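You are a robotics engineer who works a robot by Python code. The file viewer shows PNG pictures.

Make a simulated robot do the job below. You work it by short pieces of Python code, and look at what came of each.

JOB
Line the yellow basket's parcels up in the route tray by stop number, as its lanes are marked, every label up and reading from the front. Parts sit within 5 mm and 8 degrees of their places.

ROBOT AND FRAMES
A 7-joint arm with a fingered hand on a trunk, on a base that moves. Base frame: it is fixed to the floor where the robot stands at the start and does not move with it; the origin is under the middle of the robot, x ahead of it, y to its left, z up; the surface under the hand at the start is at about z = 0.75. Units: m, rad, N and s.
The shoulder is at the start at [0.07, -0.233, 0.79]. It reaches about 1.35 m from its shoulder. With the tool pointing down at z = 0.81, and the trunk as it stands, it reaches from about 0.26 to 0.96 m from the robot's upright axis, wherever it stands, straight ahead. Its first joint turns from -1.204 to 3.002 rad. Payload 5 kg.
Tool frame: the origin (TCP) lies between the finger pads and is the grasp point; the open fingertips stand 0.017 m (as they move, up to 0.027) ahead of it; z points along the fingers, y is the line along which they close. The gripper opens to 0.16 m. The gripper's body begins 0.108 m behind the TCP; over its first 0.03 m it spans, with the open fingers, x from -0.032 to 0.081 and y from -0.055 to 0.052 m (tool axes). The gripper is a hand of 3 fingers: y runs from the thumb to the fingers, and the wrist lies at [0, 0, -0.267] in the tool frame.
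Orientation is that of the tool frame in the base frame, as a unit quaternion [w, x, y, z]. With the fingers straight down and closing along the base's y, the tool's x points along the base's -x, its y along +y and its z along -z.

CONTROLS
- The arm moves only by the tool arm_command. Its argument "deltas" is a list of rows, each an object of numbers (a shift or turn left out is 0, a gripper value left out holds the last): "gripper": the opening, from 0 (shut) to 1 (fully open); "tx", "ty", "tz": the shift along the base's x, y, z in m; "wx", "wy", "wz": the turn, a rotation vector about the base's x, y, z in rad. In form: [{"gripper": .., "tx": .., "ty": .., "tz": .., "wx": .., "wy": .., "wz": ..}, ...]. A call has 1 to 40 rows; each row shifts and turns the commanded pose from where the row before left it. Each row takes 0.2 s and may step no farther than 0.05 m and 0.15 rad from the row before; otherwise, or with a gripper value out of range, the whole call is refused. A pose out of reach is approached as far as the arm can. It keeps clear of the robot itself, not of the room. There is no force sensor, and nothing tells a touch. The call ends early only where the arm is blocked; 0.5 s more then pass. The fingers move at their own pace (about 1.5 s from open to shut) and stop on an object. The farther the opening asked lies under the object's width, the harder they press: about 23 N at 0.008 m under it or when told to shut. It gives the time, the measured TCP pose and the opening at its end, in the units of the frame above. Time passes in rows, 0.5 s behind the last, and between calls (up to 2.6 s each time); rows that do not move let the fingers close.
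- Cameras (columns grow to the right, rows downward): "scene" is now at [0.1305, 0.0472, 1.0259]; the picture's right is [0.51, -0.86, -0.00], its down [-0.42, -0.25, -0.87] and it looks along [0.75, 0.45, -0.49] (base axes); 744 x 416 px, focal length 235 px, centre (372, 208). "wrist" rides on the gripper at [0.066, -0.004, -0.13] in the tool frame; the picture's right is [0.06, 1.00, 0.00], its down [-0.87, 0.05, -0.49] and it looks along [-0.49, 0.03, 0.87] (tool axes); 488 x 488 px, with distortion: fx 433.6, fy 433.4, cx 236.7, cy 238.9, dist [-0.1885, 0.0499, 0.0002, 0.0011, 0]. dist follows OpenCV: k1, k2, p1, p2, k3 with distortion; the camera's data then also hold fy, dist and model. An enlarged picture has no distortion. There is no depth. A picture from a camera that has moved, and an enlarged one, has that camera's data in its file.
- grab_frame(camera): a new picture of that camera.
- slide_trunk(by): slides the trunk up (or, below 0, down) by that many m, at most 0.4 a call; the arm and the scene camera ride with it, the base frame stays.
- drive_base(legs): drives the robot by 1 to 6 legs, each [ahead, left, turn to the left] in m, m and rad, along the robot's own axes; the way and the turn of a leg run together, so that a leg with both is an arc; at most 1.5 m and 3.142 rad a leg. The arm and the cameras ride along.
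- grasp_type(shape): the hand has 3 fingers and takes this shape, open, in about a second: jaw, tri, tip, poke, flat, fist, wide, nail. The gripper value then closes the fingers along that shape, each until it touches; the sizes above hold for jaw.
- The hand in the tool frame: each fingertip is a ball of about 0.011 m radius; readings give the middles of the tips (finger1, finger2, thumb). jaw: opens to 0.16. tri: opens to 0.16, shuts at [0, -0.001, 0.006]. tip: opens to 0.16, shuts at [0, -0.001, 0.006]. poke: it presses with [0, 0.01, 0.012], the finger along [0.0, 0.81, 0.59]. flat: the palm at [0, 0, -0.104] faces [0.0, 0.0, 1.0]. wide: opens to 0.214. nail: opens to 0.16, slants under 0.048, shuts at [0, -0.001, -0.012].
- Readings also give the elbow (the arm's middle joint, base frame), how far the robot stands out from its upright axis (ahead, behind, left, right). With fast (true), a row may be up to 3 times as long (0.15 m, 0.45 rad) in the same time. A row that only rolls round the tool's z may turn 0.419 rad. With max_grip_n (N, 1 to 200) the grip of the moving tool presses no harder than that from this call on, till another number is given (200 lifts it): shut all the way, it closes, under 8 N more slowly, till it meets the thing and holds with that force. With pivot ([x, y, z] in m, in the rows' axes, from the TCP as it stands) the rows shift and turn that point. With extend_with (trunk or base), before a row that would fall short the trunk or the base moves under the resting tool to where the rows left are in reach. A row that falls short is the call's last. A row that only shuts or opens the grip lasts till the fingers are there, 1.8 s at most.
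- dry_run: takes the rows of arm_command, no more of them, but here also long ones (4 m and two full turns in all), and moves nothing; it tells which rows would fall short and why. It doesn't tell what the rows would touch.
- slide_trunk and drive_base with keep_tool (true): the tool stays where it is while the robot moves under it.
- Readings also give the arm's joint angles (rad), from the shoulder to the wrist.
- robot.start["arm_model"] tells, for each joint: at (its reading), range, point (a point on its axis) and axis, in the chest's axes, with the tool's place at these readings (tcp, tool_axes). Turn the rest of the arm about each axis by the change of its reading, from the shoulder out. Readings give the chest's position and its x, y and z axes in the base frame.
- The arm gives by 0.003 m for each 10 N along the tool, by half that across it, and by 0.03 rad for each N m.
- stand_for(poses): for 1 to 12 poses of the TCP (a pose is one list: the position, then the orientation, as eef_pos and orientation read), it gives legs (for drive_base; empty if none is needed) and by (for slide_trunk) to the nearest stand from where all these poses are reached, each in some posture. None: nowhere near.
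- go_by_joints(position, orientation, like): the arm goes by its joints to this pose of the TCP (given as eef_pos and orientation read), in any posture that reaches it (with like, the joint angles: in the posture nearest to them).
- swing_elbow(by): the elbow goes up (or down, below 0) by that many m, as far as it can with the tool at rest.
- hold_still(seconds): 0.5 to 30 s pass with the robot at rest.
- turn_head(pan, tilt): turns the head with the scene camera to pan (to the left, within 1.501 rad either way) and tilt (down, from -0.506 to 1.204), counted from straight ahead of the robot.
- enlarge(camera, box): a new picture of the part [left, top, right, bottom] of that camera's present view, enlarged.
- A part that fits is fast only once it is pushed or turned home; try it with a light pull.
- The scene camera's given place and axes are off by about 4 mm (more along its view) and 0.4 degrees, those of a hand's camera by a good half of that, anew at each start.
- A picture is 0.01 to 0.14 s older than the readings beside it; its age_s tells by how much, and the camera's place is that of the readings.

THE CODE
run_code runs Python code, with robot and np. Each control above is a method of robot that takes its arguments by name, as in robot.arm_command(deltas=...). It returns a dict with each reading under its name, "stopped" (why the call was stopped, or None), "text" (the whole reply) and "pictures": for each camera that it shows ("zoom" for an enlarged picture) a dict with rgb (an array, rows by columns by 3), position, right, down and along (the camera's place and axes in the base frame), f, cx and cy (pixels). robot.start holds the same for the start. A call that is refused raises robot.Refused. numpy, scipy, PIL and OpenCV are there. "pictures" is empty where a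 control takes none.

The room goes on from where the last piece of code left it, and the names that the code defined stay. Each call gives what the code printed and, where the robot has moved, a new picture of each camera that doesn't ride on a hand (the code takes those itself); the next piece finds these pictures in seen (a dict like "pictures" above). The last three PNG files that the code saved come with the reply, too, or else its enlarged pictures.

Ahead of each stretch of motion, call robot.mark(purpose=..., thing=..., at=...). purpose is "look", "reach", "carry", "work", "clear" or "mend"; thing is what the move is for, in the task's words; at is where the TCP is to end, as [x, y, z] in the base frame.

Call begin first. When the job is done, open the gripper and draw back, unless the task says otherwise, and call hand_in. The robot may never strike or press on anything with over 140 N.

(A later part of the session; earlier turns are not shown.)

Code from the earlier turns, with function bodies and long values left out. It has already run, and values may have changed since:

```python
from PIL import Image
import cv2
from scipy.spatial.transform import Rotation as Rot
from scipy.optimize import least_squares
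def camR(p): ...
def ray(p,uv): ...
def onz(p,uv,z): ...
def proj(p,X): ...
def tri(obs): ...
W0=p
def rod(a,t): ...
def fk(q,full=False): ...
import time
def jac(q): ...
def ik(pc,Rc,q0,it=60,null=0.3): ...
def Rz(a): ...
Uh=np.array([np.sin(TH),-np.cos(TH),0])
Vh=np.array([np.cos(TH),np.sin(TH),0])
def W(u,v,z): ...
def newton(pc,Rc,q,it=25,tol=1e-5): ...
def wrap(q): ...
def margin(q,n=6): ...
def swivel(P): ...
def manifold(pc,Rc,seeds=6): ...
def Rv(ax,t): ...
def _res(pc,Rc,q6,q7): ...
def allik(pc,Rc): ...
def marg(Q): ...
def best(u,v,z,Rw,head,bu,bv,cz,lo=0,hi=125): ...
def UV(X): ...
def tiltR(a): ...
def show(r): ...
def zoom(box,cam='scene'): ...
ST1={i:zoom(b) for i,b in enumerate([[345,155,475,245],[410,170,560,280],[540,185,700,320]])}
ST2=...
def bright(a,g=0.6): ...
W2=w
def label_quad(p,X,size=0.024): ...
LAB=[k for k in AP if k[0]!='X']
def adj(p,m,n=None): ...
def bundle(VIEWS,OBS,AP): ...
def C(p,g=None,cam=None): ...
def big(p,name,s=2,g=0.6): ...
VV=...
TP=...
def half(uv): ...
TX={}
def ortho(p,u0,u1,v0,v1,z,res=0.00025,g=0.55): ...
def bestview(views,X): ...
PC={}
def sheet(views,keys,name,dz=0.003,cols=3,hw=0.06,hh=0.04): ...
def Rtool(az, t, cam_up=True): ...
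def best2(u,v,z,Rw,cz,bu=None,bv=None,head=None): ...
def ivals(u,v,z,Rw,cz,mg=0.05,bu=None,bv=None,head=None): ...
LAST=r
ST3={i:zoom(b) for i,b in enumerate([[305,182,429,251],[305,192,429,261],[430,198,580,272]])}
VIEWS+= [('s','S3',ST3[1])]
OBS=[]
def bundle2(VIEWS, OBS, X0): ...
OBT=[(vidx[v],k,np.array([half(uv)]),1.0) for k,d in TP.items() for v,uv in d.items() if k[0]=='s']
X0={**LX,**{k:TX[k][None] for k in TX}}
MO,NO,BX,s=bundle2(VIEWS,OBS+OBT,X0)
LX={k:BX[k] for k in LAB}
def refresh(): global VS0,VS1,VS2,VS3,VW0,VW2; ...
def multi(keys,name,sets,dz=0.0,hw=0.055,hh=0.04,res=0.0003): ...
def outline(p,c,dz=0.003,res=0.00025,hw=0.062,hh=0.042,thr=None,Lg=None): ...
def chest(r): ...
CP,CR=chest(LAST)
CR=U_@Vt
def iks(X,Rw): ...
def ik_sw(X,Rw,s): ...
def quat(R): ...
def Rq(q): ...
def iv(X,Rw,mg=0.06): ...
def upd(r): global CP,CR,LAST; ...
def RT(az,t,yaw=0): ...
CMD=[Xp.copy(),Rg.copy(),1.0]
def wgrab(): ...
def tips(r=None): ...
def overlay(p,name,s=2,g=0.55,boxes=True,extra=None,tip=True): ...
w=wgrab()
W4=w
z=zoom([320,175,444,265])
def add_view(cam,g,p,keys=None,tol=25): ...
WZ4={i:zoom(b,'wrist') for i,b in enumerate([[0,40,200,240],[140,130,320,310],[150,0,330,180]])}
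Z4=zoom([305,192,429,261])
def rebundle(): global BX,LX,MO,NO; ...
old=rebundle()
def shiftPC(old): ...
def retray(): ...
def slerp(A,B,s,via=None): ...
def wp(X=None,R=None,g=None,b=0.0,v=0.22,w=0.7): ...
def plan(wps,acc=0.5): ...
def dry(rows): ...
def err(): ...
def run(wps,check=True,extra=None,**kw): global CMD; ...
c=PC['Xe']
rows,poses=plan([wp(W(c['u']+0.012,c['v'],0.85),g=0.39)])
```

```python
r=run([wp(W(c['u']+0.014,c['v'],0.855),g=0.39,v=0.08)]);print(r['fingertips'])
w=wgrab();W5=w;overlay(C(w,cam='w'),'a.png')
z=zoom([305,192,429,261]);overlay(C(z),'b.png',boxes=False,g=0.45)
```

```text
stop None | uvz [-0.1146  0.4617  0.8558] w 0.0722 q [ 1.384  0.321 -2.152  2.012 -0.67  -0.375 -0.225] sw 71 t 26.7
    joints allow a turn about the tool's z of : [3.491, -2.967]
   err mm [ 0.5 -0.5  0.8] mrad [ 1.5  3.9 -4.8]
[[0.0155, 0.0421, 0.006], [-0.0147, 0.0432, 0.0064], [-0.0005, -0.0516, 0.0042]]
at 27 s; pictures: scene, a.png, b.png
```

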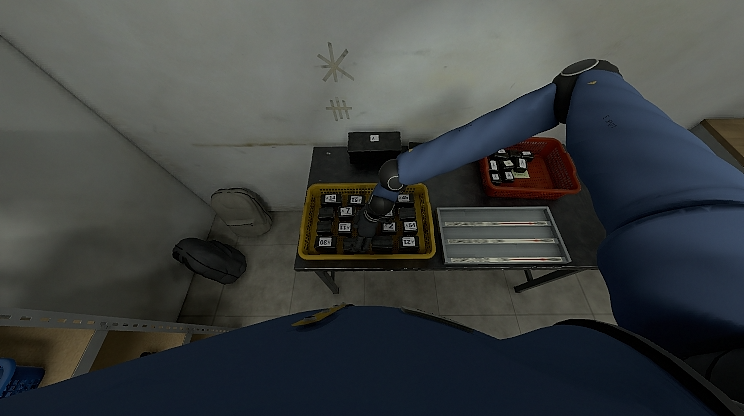

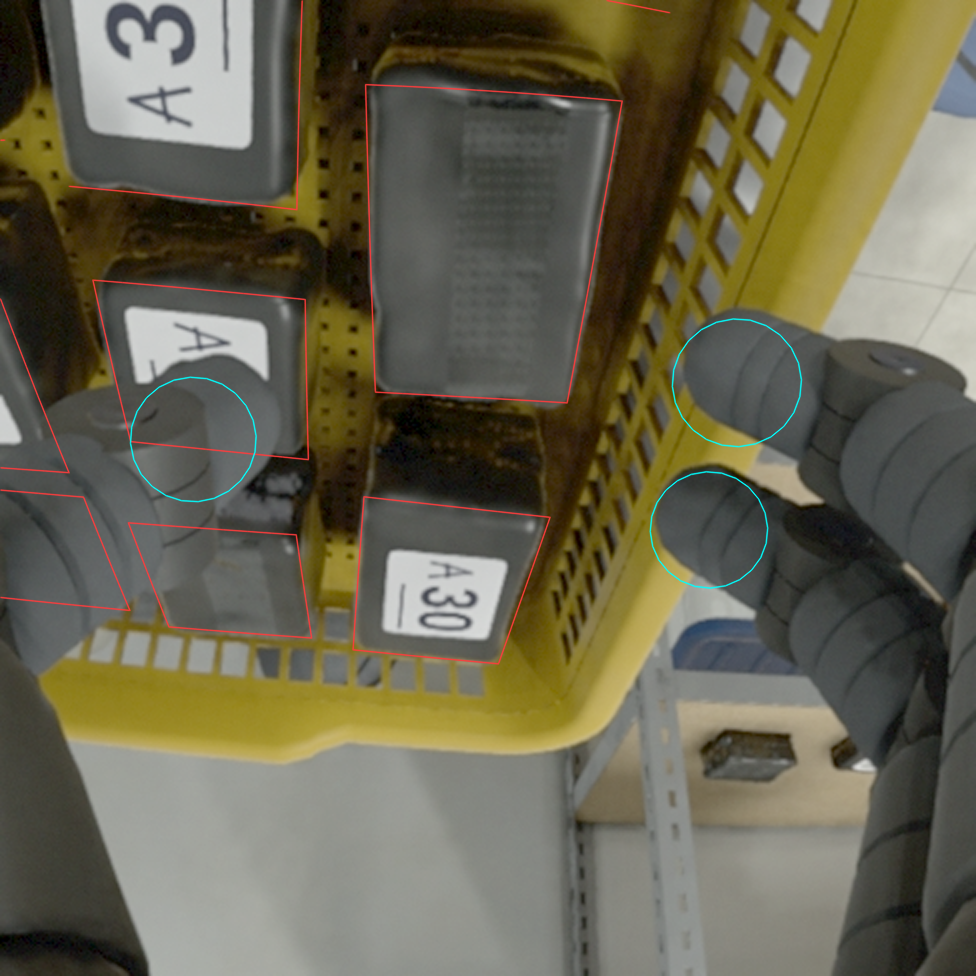

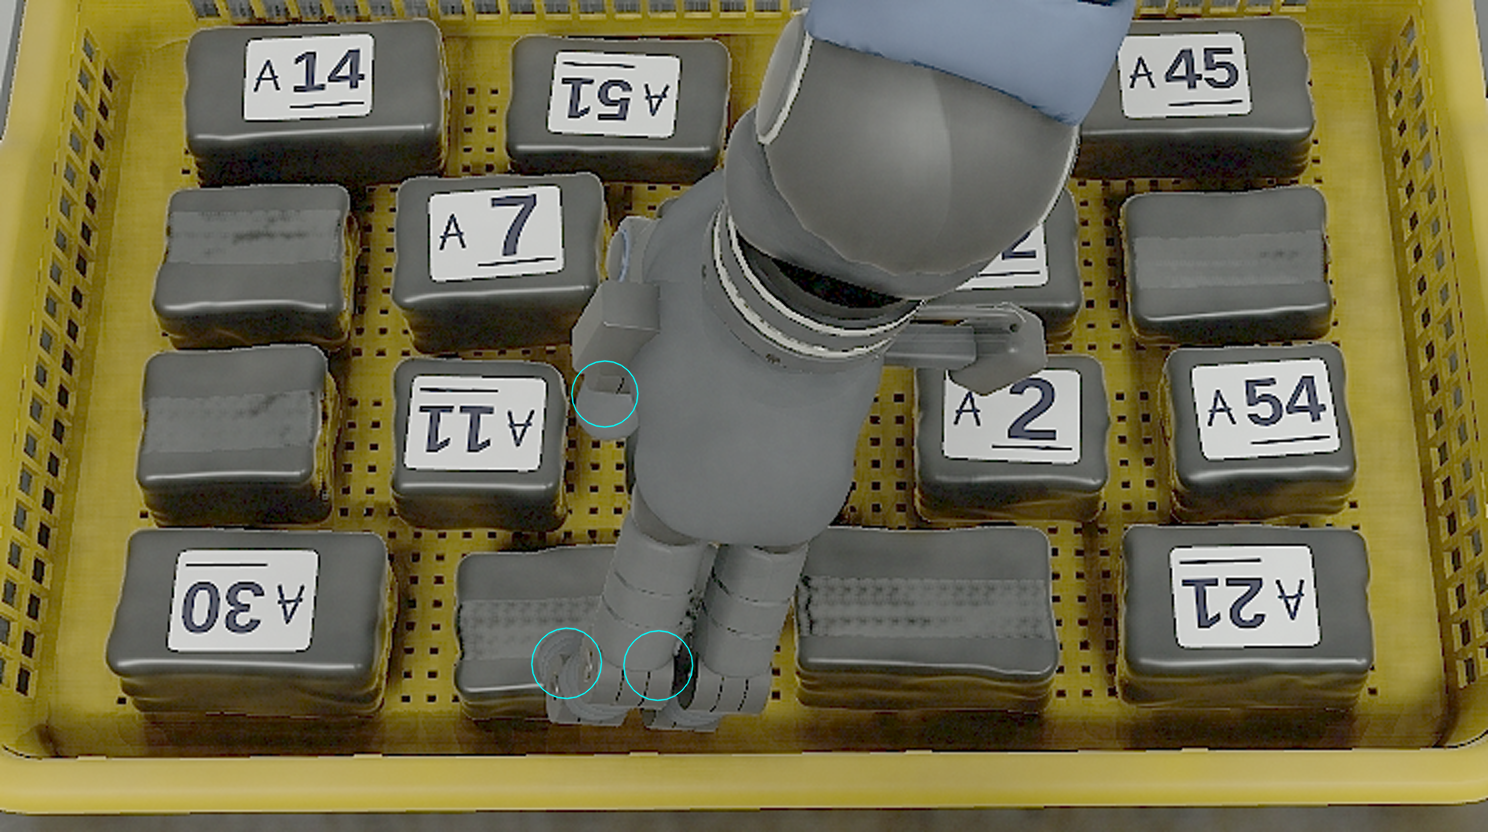

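```python
g_=robot.grab_frame(camera='wrist');print({k:v for k,v in g_.items() if k not in('pictures',)})
def tool_ortho(p,xp,r=None,y0=-0.1,y1=0.1,z0=-0.09,z1=0.03,res=0.00015,g=0.45):
    r=r or LAST;R=Rq(r['orientation']);o=np.array(r['eef_pos'])
    ys=np.arange(y0,y1,res);zs=np.arange(z0,z1,res);Y,Z=np.meshgrid(ys,zs)
    X=o+np.stack([np.full_like(Y,xp),Y,Z],-1).reshape(-1,3)@R.T
    m=proj(p,X).reshape(Y.shape+(2,)).astype(np.float32)
    a=bright(cv2.remap(p['rgb'],m[...,0],m[...,1],cv2.INTER_CUBIC),g).copy()
    for y in np.arange(y0,y1,0.01):
        for z in np.arange(z0,z1,0.01):
            cv2.circle(a,(int((y-y0)/res),int((z-z0)/res)),3 if abs(y)<1e-6 or abs(z)<1e-6 else 1,(0,255,255),-1)
    return a
Image.fromarray(tool_ortho(C(W5,cam='w'),0.015)).save('a.png')
Image.fromarray(tool_ortho(C(W5,cam='w'),0.0)).save('b.png')
z=zoom([330,340,488,488],'wrist');z=zoom([300,130,488,330],'wrist');big(z,'c.png',g=0.45)
```

```text
{'stopped': None, 'text': 'taken', 'taken': ''}
at 27 s; pictures: a.png, b.png, c.png
```

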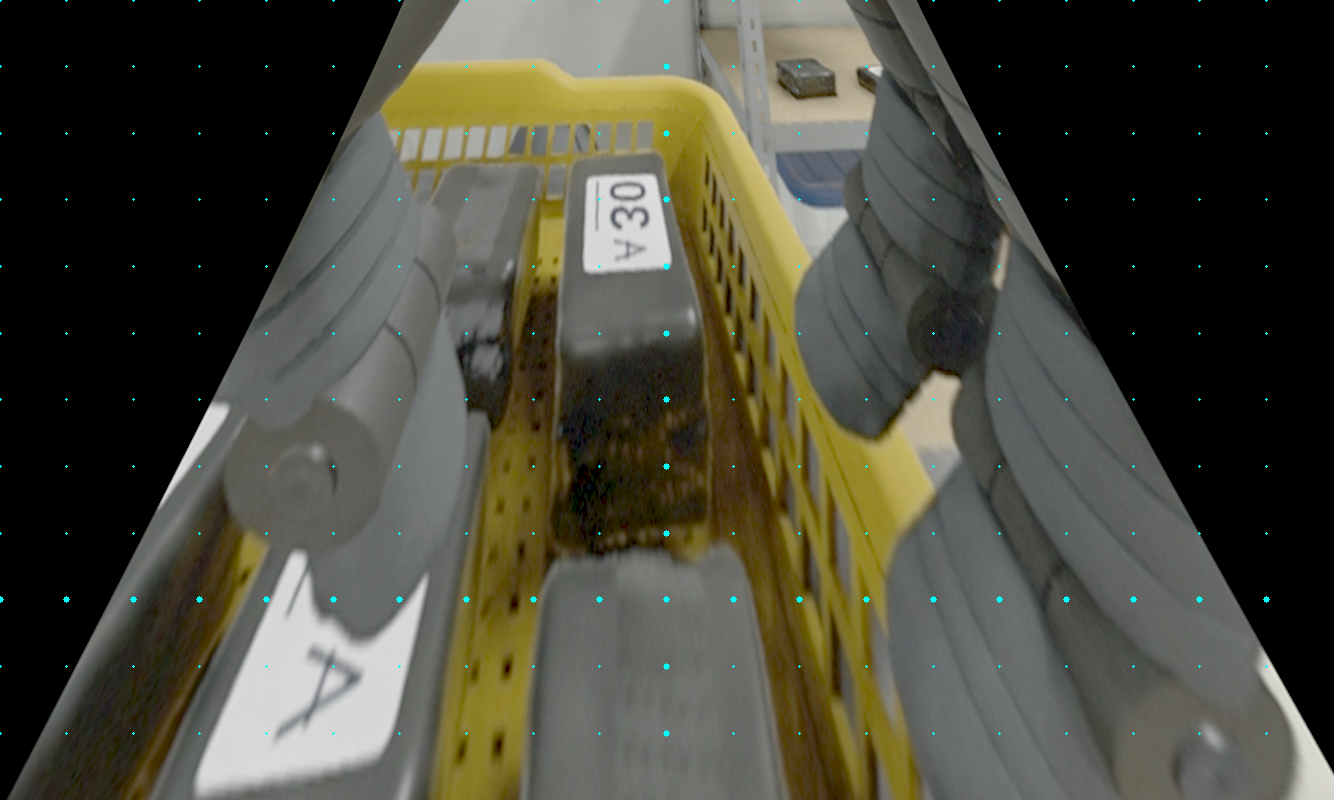

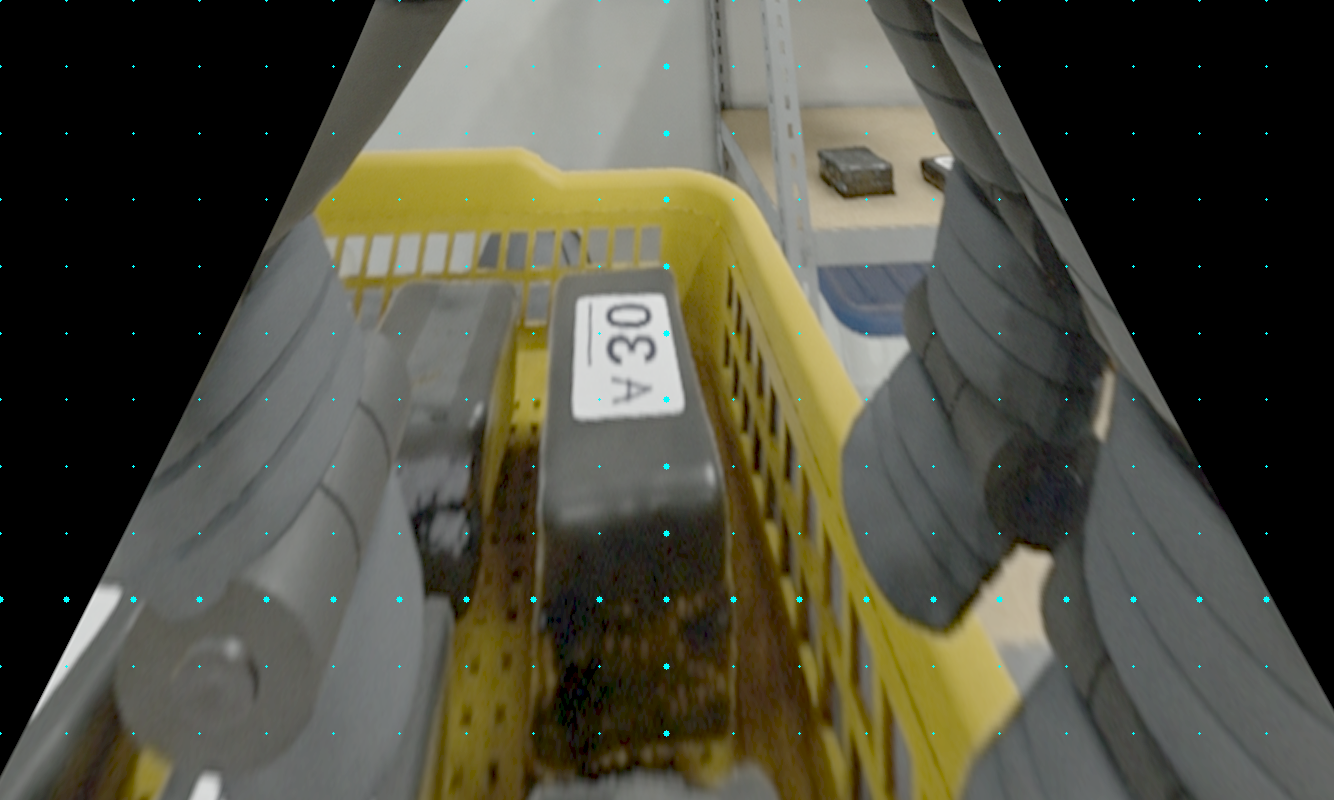

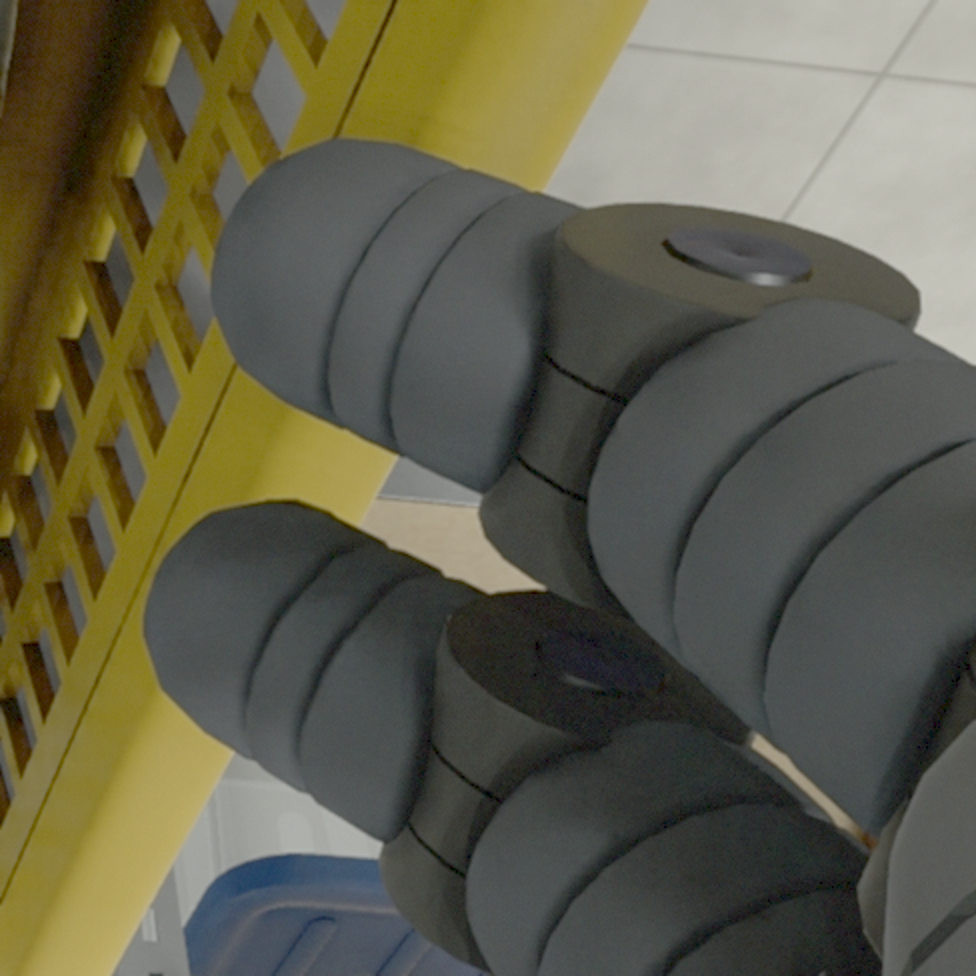

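```python
Rc_=Rq(LAST['orientation']);oc_=np.array(LAST['eef_pos']);zc=C(z,cam='w')
def f(x):return np.r_[proj(zc,oc_+Rc_@x)[0]-half((738,258)),proj(zc,oc_+Rc_@(x-[0.03,0,0]))[0]-half((600,667))]
s=least_squares(f,[0.028,0.06,-0.02]);print('distal joint cap',s.x,s.fun)
def onx(p,uv,xp):
    d=Rc_.T@ray(p,uv)[0];o=Rc_.T@(p['position']-oc_);return o+d*(xp-o[0])/d[0]
print('cap rim',onx(zc,half((552,236)),s.x[0]),onx(zc,half((920,297)),s.x[0]))
print('tip1 end',onx(zc,half((212,275)),0.015),'ball c',onx(zc,half((335,262)),0.015),onx(zc,half((255,612)),-0.015))
wc=C(W5,cam='w');print('thumb cap',onx(wc,half((110,410)),s.x[0]-0.015),'thumb ball',onx(wc,half((222,412)),0))
# basket walls
p3=C(ST3[1],'S3');p2=C(ST2[0],'S2');p1=C(ST1[1],'S1')
def line_tri(obs):
    # lines along u: intersect in (v,z)
    A=[];b=[]
    for p,uv in obs:
        r=UV(ray(p,uv))[0];o=UV(p['position'])[0];n=np.array([r[2],-r[1]]);n/=np.linalg.norm(n);A.append(n);b.append(n@o[1:])
    return np.linalg.lstsq(np.array(A),np.array(b),rcond=None)[0]
print('front rim inner',line_tri([(p3,half((744,749))),(p2,half((744,686)))]),line_tri([(p3,half((744,749))),(p1,(300,318))]))
print('front rim outer',line_tri([(p3,half((744,806))),(p2,half((744,730)))]))
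for nm,uv in [('floor front',(744,735)),('floor left',(70,500)),('floor right',(1420,500))]:print(nm,UV(onz(p3,half(uv),0.755)))
print('floor back',UV(onz(p2,half((545,207)),0.755)),'back rim inner',UV(onz(p2,half((744,112)),0.82)))
print('Xe bottom front',UV(onz(p3,half((590,712)),0.757)),UV(onz(p2,half((614,676)),0.757)))
```

```text
distal joint cap [ 0.0298  0.0579 -0.0167] [-0.1155 -0.0388  0.1296  0.0436]
cap rim [ 0.0298  0.047  -0.0148] [ 0.0298  0.0667 -0.0216]
tip1 end [0.015  0.0346 0.0135] ball c [0.015  0.0455 0.018 ] [-0.015   0.0437  0.0129]
thumb cap [ 0.0148 -0.0569 -0.017 ] thumb ball [ 0.     -0.0491  0.0147]
front rim inner [0.4039 0.8072] [0.4053 0.803 ]
front rim outer [0.3857 0.804 ]
floor front [[-0.0758  0.4264  0.755 ]]
floor left [[-0.3239  0.5166  0.755 ]]
floor right [[0.1693 0.5142 0.755 ]]
floor back [[-0.1825  0.7207  0.755 ]] back rim inner [[-0.0739  0.7187  0.82  ]]
Xe bottom front [[-0.1298  0.4343  0.757 ]] [[-0.1295  0.4359  0.757 ]]
at 27 s; pictures: none, as the robot has not moved
```

```python
r=upd(robot.grasp_type(shape='flat'));print(r['fingertips'],r['shape'])
r=upd(robot.arm_command(deltas=[dict(gripper=0.8)]));print(r['fingertips'],r['shape'])
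w=wgrab();overlay(C(w,cam='w'),'a.png',boxes=False)
```

```text
stop None | uvz [-0.1147  0.4613  0.8559] w 0.0 q [ 1.384  0.321 -2.15   2.012 -0.67  -0.375 -0.225] sw 71 t 27.7
[[0.0153, 0.0264, 0.0198], [-0.0147, 0.027, 0.0195], [0.0003, 0.0209, 0.0052]] flat
stop None | uvz [-0.1147  0.4615  0.8559] w 0.0 q [ 1.384  0.321 -2.15   2.012 -0.67  -0.375 -0.225] sw 71 t 32.8
    joints allow a turn about the tool's z of : [3.491, -2.967]
[[0.0147, 0.0276, 0.0198], [-0.0154, 0.0302, 0.0201], [0.0007, 0.0235, 0.0044]] flat
at 33 s; pictures: scene, a.png
```

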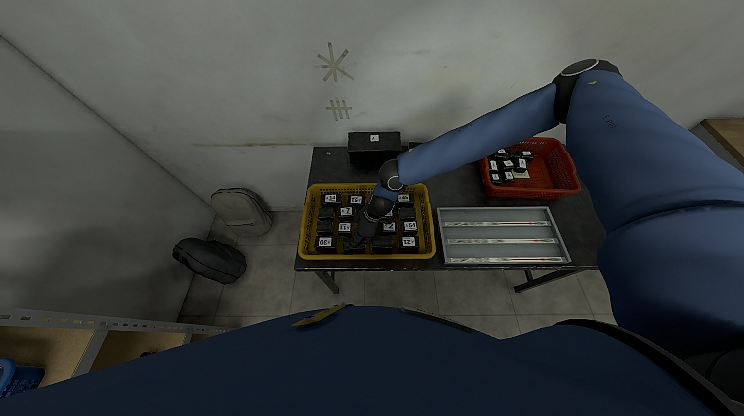

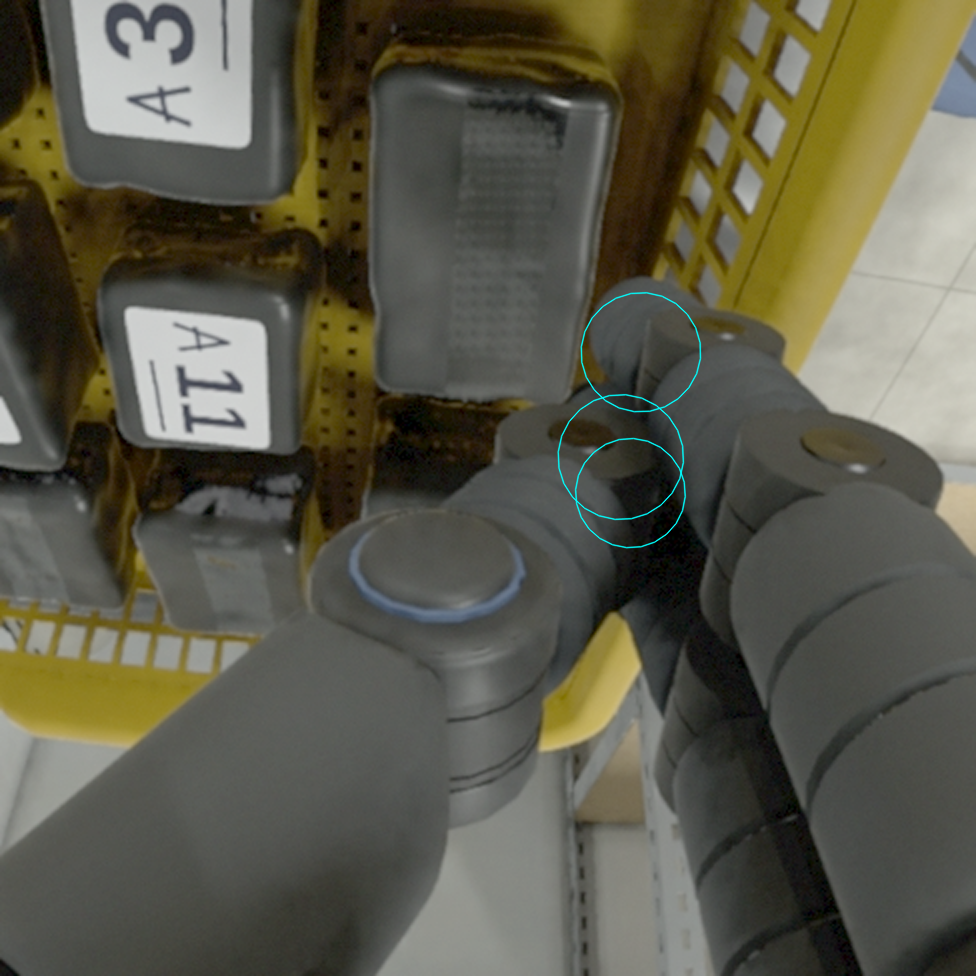

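```python
r=upd(robot.grasp_type(shape='tip'));print(r['fingertips'],r['shape'])
r=upd(robot.arm_command(deltas=[dict(gripper=0.39)]));print(r['fingertips'],r['shape'])
w=wgrab();overlay(C(w,cam='w'),'a.png',boxes=False)
```

```text
stop None | uvz [-0.1147  0.4615  0.856 ] w 0.1602 q [ 1.384  0.321 -2.15   2.012 -0.67  -0.375 -0.225] sw 71 t 33.7
[[0.0153, 0.0879, 0.0066], [-0.0145, 0.0848, 0.0087], [0.0, -0.0854, 0.0081]] tip
stop None | uvz [-0.1147  0.4615  0.8559] w 0.0627 q [ 1.384  0.321 -2.15   2.012 -0.67  -0.375 -0.225] sw 71 t 36.2
    joints allow a turn about the tool's z of : [3.491, -2.967]
[[0.0149, 0.0411, 0.0058], [-0.0156, 0.0424, 0.0063], [-0.0004, -0.0434, 0.0054]] tip
at 36 s; pictures: scene, a.png
```

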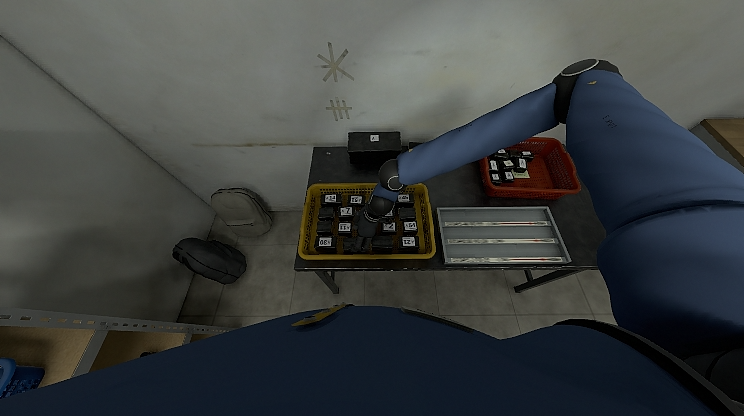

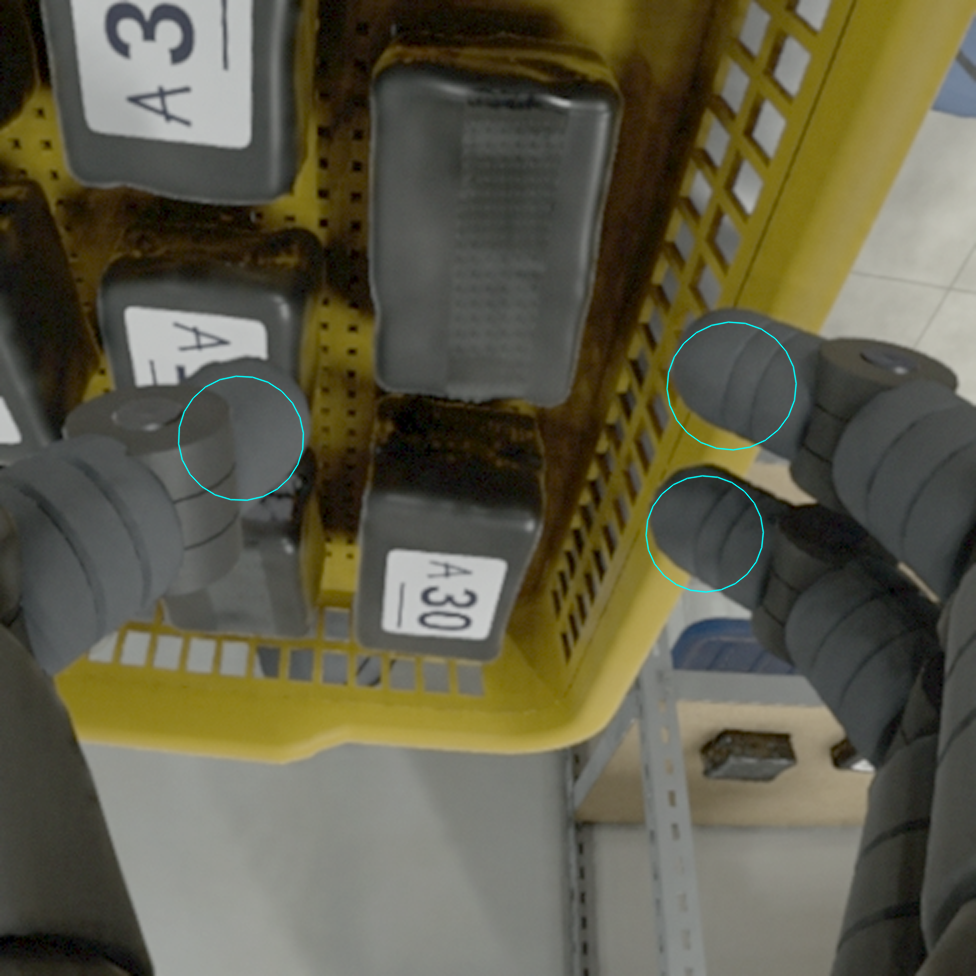

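```python
G7=np.linspace(-np.pi,np.pi,120,endpoint=False);G6=np.linspace(-2.1,2.1,85)
def b3(u,v,z,Rw,bu,bv,hd,cz,lo=25,hi=105):
    Rb=Rz(np.radians(hd));Q,E,sw=allik(Rb.T@(W(u,v,z)-W(bu,bv,cz)),Rb.T@Rw)
    if len(Q)==0:return -1
    m=marg(Q);m=np.minimum(m,(Q[:,3]-0.35)*0.6);g=(sw>=lo)&(sw<=hi)
    return m[g].max() if g.any() else -1
t0=time.time();res=[]
for bu in [0.12,0.18,0.24]:
  for bv in [-0.06,0.0]:
    for hd in [44,54,64]:
      for cz in [1.42,1.52]:
        bk=min([b3(u,v,0.785,Rtool(az,-20),bu,bv,hd,cz) for u,v,az in [(-0.26,0.53,-90),(-0.26,0.6,-90),(-0.13,0.46,90),(0.1,0.6,90)]]+[b3(u,v,0.785,Rtool(0,0),bu,bv,hd,cz) for u,v in [(-0.245,0.46),(-0.24,0.675),(0.1,0.46)]])
        tr=min(b3(u,v,z,Rtool(az,t),bu,bv,hd,cz) for u,v,z,az,t in [(0.3,0.43,0.785,90,-15),(0.3,0.43,0.88,0,0),(0.68,0.59,0.785,90,-15)])
        st=max((min(b3(us,vs,0.785,Rtool(az,70),bu,bv,hd,cz),b3(us,vs,0.78,Rtool(az+180,75),bu,bv,hd,cz),b3(us+.05,vs,0.80,Rtool(az+180,75),bu,bv,hd,cz)),us,vs,az) for us,vs in [(0.85,0.42),(0.85,0.50)] for az in (-15,0,10))
        res.append((min(bk,tr,st[0]),bu,bv,hd,cz,bk,tr)+st)
res.sort(reverse=True)
for r in res[:14]:print(np.round(r,2))
print(time.time()-t0)
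```

```text
[ 0.12  0.18  0.   64.    1.52  0.23  0.15  0.12  0.85  0.42  0.  ]
[ 0.12  0.24  0.   64.    1.52  0.18  0.18  0.12  0.85  0.5  10.  ]
[ 0.11  0.24 -0.06 64.    1.52  0.15  0.27  0.11  0.85  0.42 10.  ]
[ 0.11  0.18 -0.06 54.    1.42  0.13  0.16  0.11  0.85  0.42 10.  ]
[ 0.09  0.18  0.   54.    1.52  0.14  0.21  0.09  0.85  0.42  0.  ]
[ 0.09  0.18 -0.06 64.    1.42  0.26  0.09  0.11  0.85  0.42 10.  ]
[ 0.08  0.12 -0.06 54.    1.42  0.19  0.14  0.08  0.85  0.42  0.  ]
[ 0.08  0.12 -0.06 44.    1.42  0.08  0.22  0.09  0.85  0.42  0.  ]
[ 0.07  0.18 -0.06 54.    1.52  0.08  0.3   0.07  0.85  0.42  0.  ]
[  0.06   0.12   0.    54.     1.52   0.2    0.19   0.06   0.85   0.42 -15.  ]
[ 0.06  0.24 -0.06 64.    1.42  0.19  0.12  0.06  0.85  0.5  10.  ]
[ 0.05  0.18  0.   54.    1.42  0.09  0.05  0.11  0.85  0.5  10.  ]
[  0.05   0.12   0.    44.     1.52   0.09   0.26   0.05   0.85   0.42 -15.  ]
[ 0.05  0.12  0.   44.    1.42  0.05  0.1   0.09  0.85  0.42  0.  ]
8.866784811019897
at 36 s; pictures: none, as the robot has not moved
```

```python
G7=np.linspace(-np.pi,np.pi,240,endpoint=False);G6=np.linspace(-2.1,2.1,141)
def iv3(u,v,z,Rw,bu,bv,hd,cz,mg=0.05):
    Rb=Rz(np.radians(hd));Q,E,sw=allik(Rb.T@(W(u,v,z)-W(bu,bv,cz)),Rb.T@Rw)
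    if len(Q)==0:return 'none'
    m=marg(Q);s=np.sort(sw[(m>mg)&(sw<230)])
    if len(s)==0:return '-'
    br=np.nonzero(np.diff(s)>7)[0];st=np.r_[0,br+1];en=np.r_[br,len(s)-1]
    return ','.join('%d-%d'%(s[a],s[b]) for a,b in zip(st,en))
for stn in [(0.18,0,62,1.52),(0.22,-0.02,64,1.52),(0.16,-0.05,56,1.45)]:
    print(stn)
    for us,vs in [(0.85,0.42),(0.85,0.48),(0.89,0.42)]:
        for az in (0,8,16):
            print('  ',us,vs,az,'R:',' | '.join('%d: %s'%(t,iv3(us,vs,0.783,Rtool(az,t),*stn)) for t in (45,62,70)),'  L:',' | '.join('%d: %s'%(t,iv3(us,vs,0.78,Rtool(az+180,t),*stn)) for t in (45,68,75)))
    print('  basket',[iv3(u,v,0.785,Rtool(az,t),*stn) for u,v,az,t in [(-0.26,0.53,-90,-20),(-0.26,0.6,-90,-20),(-0.13,0.46,90,-20),(0.1,0.6,90,-20),(-0.245,0.46,0,0),(-0.24,0.675,0,0),(0.1,0.46,0,0)]])
    print('  tray',[iv3(u,v,z,Rtool(az,t),*stn) for u,v,z,az,t in [(0.3,0.43,0.785,90,-15),(0.3,0.43,0.785,-90,-15),(0.3,0.43,0.785,0,0),(0.3,0.43,0.88,0,0),(0.5,0.43,0.9,0,0),(0.68,0.59,0.785,90,-15)]])
# vertical-plane picture of Xe's right end and the front wall
def plane_u(p,u,v0,v1,z0,z1,res=0.0001,g=0.4):
    vs=np.arange(v0,v1,res);zs=np.arange(z1,z0,-res);Vv,Z=np.meshgrid(vs,zs)
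    X=u*Uh+Vv[...,None]*Vh+Z[...,None]*np.array([0,0,1.]);m=proj(p,X.reshape(-1,3)).reshape(Z.shape+(2,)).astype(np.float32)
    a=bright(cv2.remap(p['rgb'],m[...,0],m[...,1],cv2.INTER_CUBIC),g).copy()
    for v in np.arange(v0,v1,0.01):
        for z in np.arange(z0,z1,0.01):cv2.circle(a,(int((v-v0)/res),int((z1-z)/res)),2,(0,255,255),-1)
    return a
Image.fromarray(np.vstack([plane_u(C(W5,cam='w'),PC['30']['u']+0.044,0.42,0.52,0.74,0.81),plane_u(C(ST1[0],'S1'),PC['30']['u']+0.044,0.42,0.52,0.74,0.81)])).save('a.png')
```

```text
(0.18, 0, 62, 1.52)
   0.85 0.42 0 R: 45: 24-52,71-102,143-229 | 62: 18-104,154-202 | 70: 29-82,156-201   L: 45: 0-76 | 68: 5-38 | 75: 10-37
   0.85 0.42 8 R: 45: 24-211,225-228 | 62: 6-89,129-194 | 70: 4-80,137-192   L: 45: 2-69 | 68: 0-32 | 75: 5-29
   0.85 0.42 16 R: 45: 20-196,228-228 | 62: 0-70,99-183 | 70: 1-73,113-183   L: 45: 7-64 | 68: 0-25 | 75: 1-22
   0.85 0.48 0 R: 45: 30-55,79-112,155-227 | 62: 30-110,158-220 | 70: 36-91,161-216   L: 45: 0-77 | 68: 10-41 | 75: 15-40
   0.85 0.48 8 R: 45: 28-227 | 62: 21-95,137-209 | 70: 15-89,144-207   L: 45: 5-69 | 68: 6-35 | 75: 13-31
   0.85 0.48 16 R: 45: 25-229 | 62: 11-77,109-198 | 70: 0-83,121-198   L: 45: 9-62 | 68: 1-28 | 75: 10-21
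   0.89 0.42 0 R: 45: 24-229 | 62: 22-97,142-227 | 70: 17-90,145-216   L: 45: 0-69 | 68: 6-36 | 75: 13-32
   0.89 0.42 8 R: 45: 21-228 | 62: 12-79,113-201 | 70: 1-84,123-198   L: 45: 0-62 | 68: 1-28 | 75: 11-21
   0.89 0.42 16 R: 45: 18-228 | 62: 1-58,79-190,229-229 | 70: 1-68,96-188   L: 45: 0-55 | 68: 0-22 | 75: -
  basket ['56-105,150-160', '50-178', '44-108', '43-96', '48-109,154-197', '43-128,171-183', '51-99,141-211']
  tray ['48-94', '48-115,142-169,207-216', '47-92,137-200', '53-59,66-66,76-82,156-164,171-171,178-178,185-185,192-199', '62-68,80-85', '42-84']
(0.22, -0.02, 64, 1.52)
   0.85 0.42 0 R: 45: 28-43,60-113,160-213 | 62: 28-102,163-201 | 70: 49-71,167-201   L: 45: 1-12,42-82 | 68: 7-38 | 75: 10-41
   0.85 0.42 8 R: 45: 24-50,63-89,125-201 | 62: 5-99,145-193 | 70: 20-75,148-195   L: 45: 4-75 | 68: 2-35 | 75: 5-34
   0.85 0.42 16 R: 45: 22-191 | 62: 0-81,117-182 | 70: 1-71,128-185   L: 45: 9-69 | 68: 0-29 | 75: 0-27
   0.85 0.48 0 R: 45: 31-47,70-122,167-228 | 62: 38-108,169-213 | 70: 52-84,169-213   L: 45: 2-83 | 68: 10-44 | 75: 15-44
   0.85 0.48 8 R: 45: 29-57,77-100,140-227 | 62: 21-103,151-204 | 70: 26-86,154-206   L: 45: 8-74 | 68: 6-38 | 75: 11-37
   0.85 0.48 16 R: 45: 26-209 | 62: 10-88,126-197 | 70: 4-83,133-197   L: 45: 12-68 | 68: 1-32 | 75: 7-29
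   0.89 0.42 0 R: 45: 25-54,75-102,144-228 | 62: 20-106,151-208 | 70: 28-86,155-207   L: 45: 0-19,30-77 | 68: 6-39 | 75: 11-37
   0.89 0.42 8 R: 45: 24-229 | 62: 11-89,130-198 | 70: 6-83,138-196   L: 45: 0-69 | 68: 2-32 | 75: 7-29
   0.89 0.42 16 R: 45: 20-229 | 62: 0-72,100-186 | 70: 0-75,111-185   L: 45: 3-63 | 68: 0-26 | 75: 3-21
  basket ['58-120,144-169', '49-175', '44-107', '42-95', '47-111,160-194', '42-180', '47-100,145-210']
  tray ['49-94', '50-101,146-161', '48-93,136-203', '50-50,61-80', '55-55,69-70', '44-84']
(0.16, -0.05, 56, 1.45)
   0.85 0.42 0 R: 45: 39-49,68-133,176-226 | 62: 36-112,167-214 | 70: 48-84,165-212   L: 45: 15-77 | 68: 10-44 | 75: 14-45
   0.85 0.42 8 R: 45: 39-56,77-113,154-227 | 62: 20-106,148-207 | 70: 20-90,151-203   L: 45: 32-69 | 68: 5-38 | 75: 10-36
   0.85 0.42 16 R: 45: 39-226 | 62: 10-87,124-200 | 70: 10-87,128-196   L: 45: 31-62 | 68: 2-31 | 75: 6-28
   0.85 0.48 0 R: 45: 41-52,76-138,182-229 | 62: 46-117,171-226 | 70: 53-93,170-222   L: 45: 30-76 | 68: 14-47 | 75: 20-47
   0.85 0.48 8 R: 45: 40-59,85-120,164-228 | 62: 32-110,157-218 | 70: 27-97,155-214   L: 45: 30-66 | 68: 10-40 | 75: 17-37
   0.85 0.48 16 R: 45: 42-228 | 62: 26-91,132-212 | 70: 13-92,134-209   L: 45: 29-57 | 68: 5-33 | 75: 17-25
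   0.89 0.42 0 R: 45: 40-57,81-124,167-229 | 62: 31-113,160-229 | 70: 32-96,159-222   L: 45: 27-70 | 68: 10-42 | 75: 17-40
   0.89 0.42 8 R: 45: 41-229 | 62: 25-97,137-218 | 70: 9-95,139-211   L: 45: 27-61 | 68: 5-34 | 75: 15-29
   0.89 0.42 16 R: 45: 39-228 | 62: 18-76,105-210 | 70: 5-81,116-204   L: 45: 26-52 | 68: 1-27 | 75: -
  basket ['57-95,139-175', '51-108,153-164', '40-98', '42-90', '48-99,158-192', '39-111,170-188', '44-91']
  tray ['50-88', '51-91,123-200', '51-65,73-74,82-82,90-90,157-201', '53-59,72-77', '14-14,27-27,41-45,66-66,74-74,83-83', '50-80']
at 36 s; pictures: a.png
```

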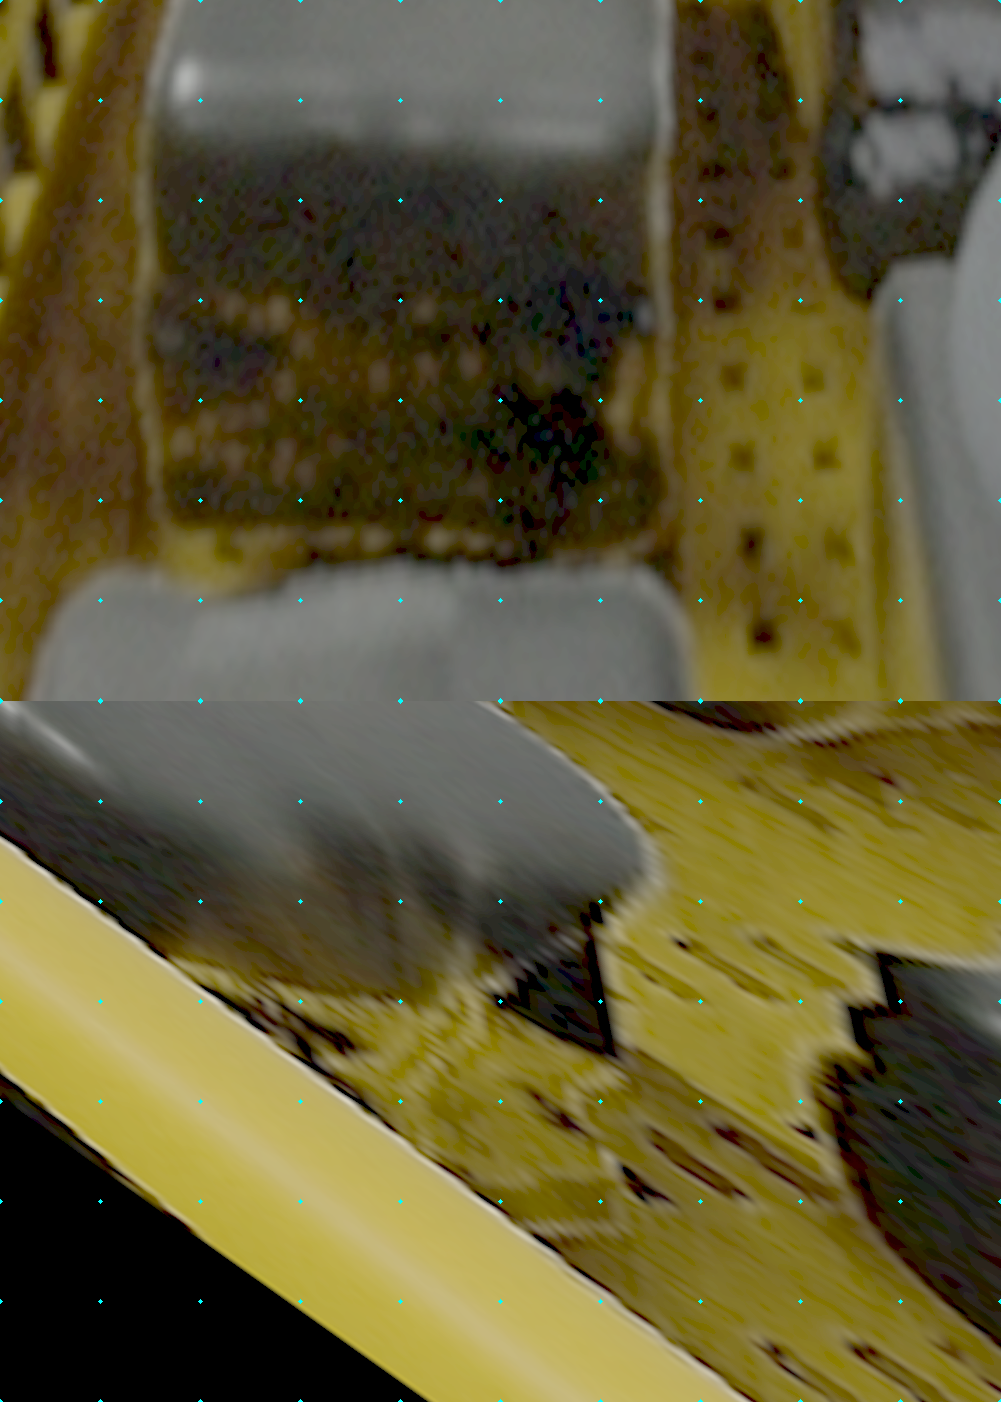

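```python
stn=(0.18,-0.015,59,1.52)
for us,vs,az in [(0.85,0.42,0),(0.85,0.42,4),(0.86,0.45,4)]:
    print('  ',us,vs,az,'R:',' | '.join('%d: %s'%(t,iv3(us,vs,0.783,Rtool(az,t),*stn)) for t in (45,62,70)),'  L:',' | '.join('%d: %s'%(t,iv3(us,vs,0.78,Rtool(az+180,t),*stn)) for t in (45,68,75)))
print('  basket',[iv3(u,v,0.785,Rtool(az,t),*stn) for u,v,az,t in [(-0.26,0.53,-90,-20),(-0.26,0.6,-90,-20),(-0.13,0.46,90,-20),(0.1,0.6,90,-20),(-0.245,0.46,0,0),(-0.24,0.675,0,0),(0.1,0.46,0,0)]])
h0=np.arctan2(CR[1,0],CR[0,0]);dth=np.radians(59)-h0
disp=W(0.18,-0.015,0)-np.r_[CP[:2],0];leg=Rz(-(h0+dth/2))@disp/np.sinc(dth/2/np.pi);print(leg,dth)
Xn=W(0.18,-0.015,0)+Rz(dth)@(np.array(LAST['eef_pos'])-np.r_[CP[:2],0]);print(UV(Xn))
robot.mark(purpose='reach',thing='label-down parcel, front row, third from left',at=W(PC['Xf']['u'],PC['Xf']['v'],0.793).tolist())
r=upd(robot.drive_base(legs=[[float(leg[0]),float(leg[1]),float(dth)]]));show(r);print(UV(CP))
CMD=[np.array(r['eef_pos']),Rq(r['orientation']),0.39]
```

```text
0.85 0.42 0 R: 45: 30-51,71-108,152-229 | 62: 24-106,156-206 | 70: 34-85,159-208   L: 45: 5-78 | 68: 7-40 | 75: 12-39
   0.85 0.42 4 R: 45: 28-58,75-95,133-219 | 62: 17-101,149-202 | 70: 23-84,151-203   L: 45: 7-75 | 68: 5-37 | 75: 10-35
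   0.86 0.45 4 R: 45: 30-64,82-96,133-228 | 62: 25-102,148-209 | 70: 24-90,150-208   L: 45: 7-72 | 68: 7-38 | 75: 14-35
  basket ['64-115,150-162', '55-176', '43-106', '43-97', '54-111,156-194', '43-181', '49-98,143-211']
[-0.0186 -0.2216  0.    ] 0.34133229686291744
[[-0.0495  0.412   0.8559]]
stop None | uvz [-0.0537  0.4132  0.8561] w 0.0624 q [ 1.384  0.318 -2.15   2.011 -0.672 -0.375 -0.222] sw 71 t 38.2
None | [0.2616, 0.3243, 0.8561] [-0.037, 0.964, -0.199, -0.171] w 0.0624 q [1.384, 0.318, -2.15, 2.011, -0.672, -0.375, -0.222] elb [0.7401, 0.1785, 1.3971] base [0.1072, -0.1436, 1.024] chest [0.111, -0.1378, 1.5177] t 38.2
[[ 0.1763 -0.015   1.5177]]
at 38 s; pictures: scene
```

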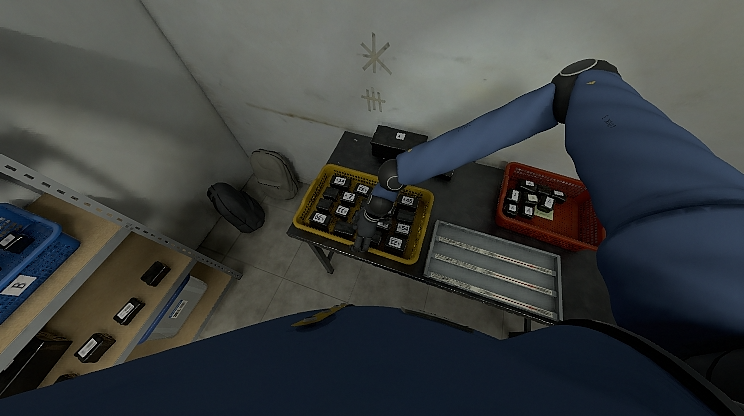

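```python
def gv(w):return float(np.clip(w/0.16,0,1))
ZT=0.006
def tcp_for(ball,R):return np.array(ball)-R[:,2]*ZT
c=PC['Xf'];Rg=RT(-90,-20,c['yaw'])
ball=W(c['u']-0.0008,c['v'],c['z']-0.0095);Xg=tcp_for(ball,Rg)
r=run([wp(Xg+np.array([0,0,0.085])-0.012*Vh,slerp(CMD[1],Rg,0.6),g=gv(0.092),b=0.02),wp(Xg+np.array([0,0,0.05])-0.006*Vh,Rg)]);print(r['fingertips'])
w=wgrab();W6=w;overlay(C(w,cam='w'),'a.png')
```

```text
stop None | uvz [-0.0109  0.4541  0.8431] w 0.0915 q [ 1.403 -0.007 -2.234  1.983 -1.281 -0.675  2.367] sw 69 t 42.1
    joints allow a turn about the tool's z of : [0.698, -5.411]
   err mm [ 2.3 -0.2 -0.2] mrad [-1.5  1.8  3.8]
[[0.0156, 0.0559, 0.0065], [-0.0148, 0.0567, 0.006], [0.0002, -0.0582, 0.0056]]
at 42 s; pictures: scene, a.png
```

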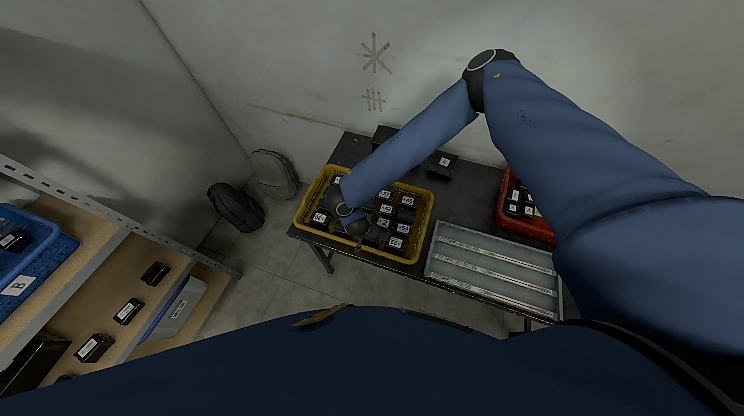

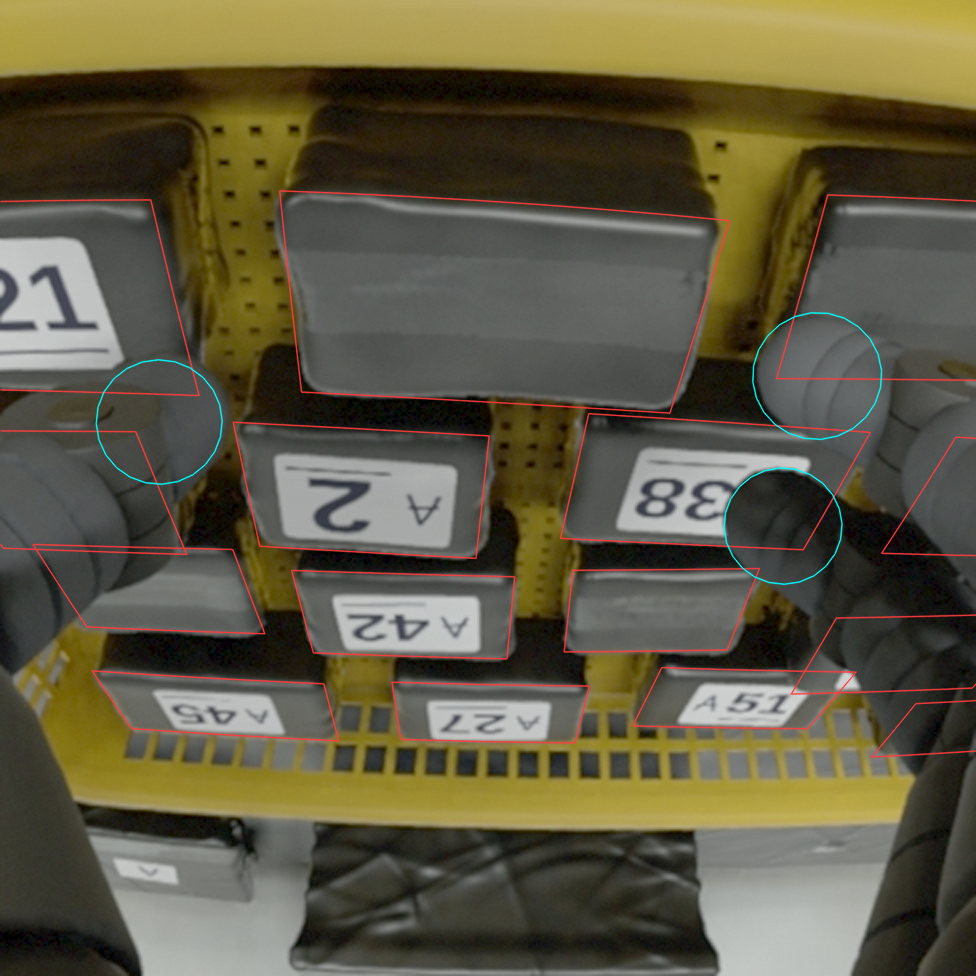

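```python
# tool->camera transform from resting readings
RcT=np.mean([Rq(o).T@camR(p) for o,p in [([0.0,0.0,1.0,0.002],W0),([-0.001,-0.004,1.0,0.003],W2)]],0);U_,_,Vt=np.linalg.svd(RcT);RcT=U_@Vt
pcT=np.mean([(camR(p)@RcT.T).T@(p['position']-np.array(e)) for e,p in [([0.3205,0.3569,1.0679],W0),([0.3203,0.3586,1.4669],W2)]],0);print(pcT,RcT.T)
def tool_from(p):R=camR(p)@RcT.T;return p['position']-R@pcT,R
def now():
    w=wgrab();X,R=tool_from(w);e=UV(X-CMD[0])[0];a=UV(Rot.from_matrix(R@CMD[1].T).as_rotvec())[0]
    print('   settled err mm',np.round(e*1000,1),'mrad',np.round(a*1000,1));return w,X,R
w,X,R=now()
WZ6={i:zoom(b,'wrist') for i,b in enumerate([[110,190,270,350],[50,290,210,400],[190,280,400,400]])}
for p in WZ6.values():add_view('w','W6',p,['2','42','45','27','51'],tol=30)
add_view('w','W5',W5,['30'],tol=12)
Z6=zoom([300,170,440,270]);add_view('s','S6',Z6,['45','54','21','30','2','42','27'])
old=rebundle();shiftPC(old);refresh();retray()
overlay(C(W6,'W6'),'a.png',tip=False)
```

```text
[ 0.0649 -0.0048 -0.1287] [[ 0.0626  0.998   0.    ]
 [-0.8688  0.0546 -0.4922]
 [-0.4912  0.0308  0.8705]]
   settled err mm [ 1.7 -1.5 -0.1] mrad [-0.6  2.   1.5]
W6 [('2', [-0.8, -1.6]), ('42', [-0.7, -0.6])]
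W6 [('45', [-1.8, -0.1])]
W6 [('27', [-0.5, -0.7])]
W5 [('30', [0.0, -1.8])]
S6 [('45', [0.5, -0.3]), ('54', [0.6, -0.3]), ('21', [0.7, -0.2]), ('30', [0.7, -0.3]), ('2', [0.6, -0.3]), ('42', [0.6, -0.3]), ('27', [1.1, -0.0])]
{'s': array([-0.002 , -0.0034,  0.0111,  0.0002, -0.0104,  0.005 ]), 'w': array([-0.0029, -0.0015, -0.0004,  0.0022,  0.001 ,  0.0004])}
{'S0': [0.3, -0.4, 0.1, -0.6, -0.1, -0.1], 'S1': [-0.5, 0.1, 0.2, 0.1, 0.3, -0.2], 'S2': [-0.0, -0.1, -0.2, 0.3, 0.2, 0.0], 'S3': [0.0, 0.0, -0.0, 0.2, -0.1, 0.0], 'S4': [-0.0, 0.0, 0.0, 0.1, -0.1, 0.1], 'S6': [-0.1, 0.0, -0.1, 0.0, 0.4, 0.1], 'W0': [0.0, -0.2, 0.1, -0.2, 0.2, -0.5], 'W2': [-0.1, 0.3, -0.1, 0.1, -0.4, 0.0], 'W4': [0.5, -0.0, -0.3, -0.3, -1.3, 0.1], 'W5': [-0.2, 0.2, 0.3, 0.3, 0.4, -0.0], 'W6': [0.0, 0.1, -0.0, 0.5, 0.4, 0.5]}
rms 0.3713217373149396 2.9830982324446746
shift [ 0.0001  0.0002 -0.0004]
at 42 s; pictures: a.png
```

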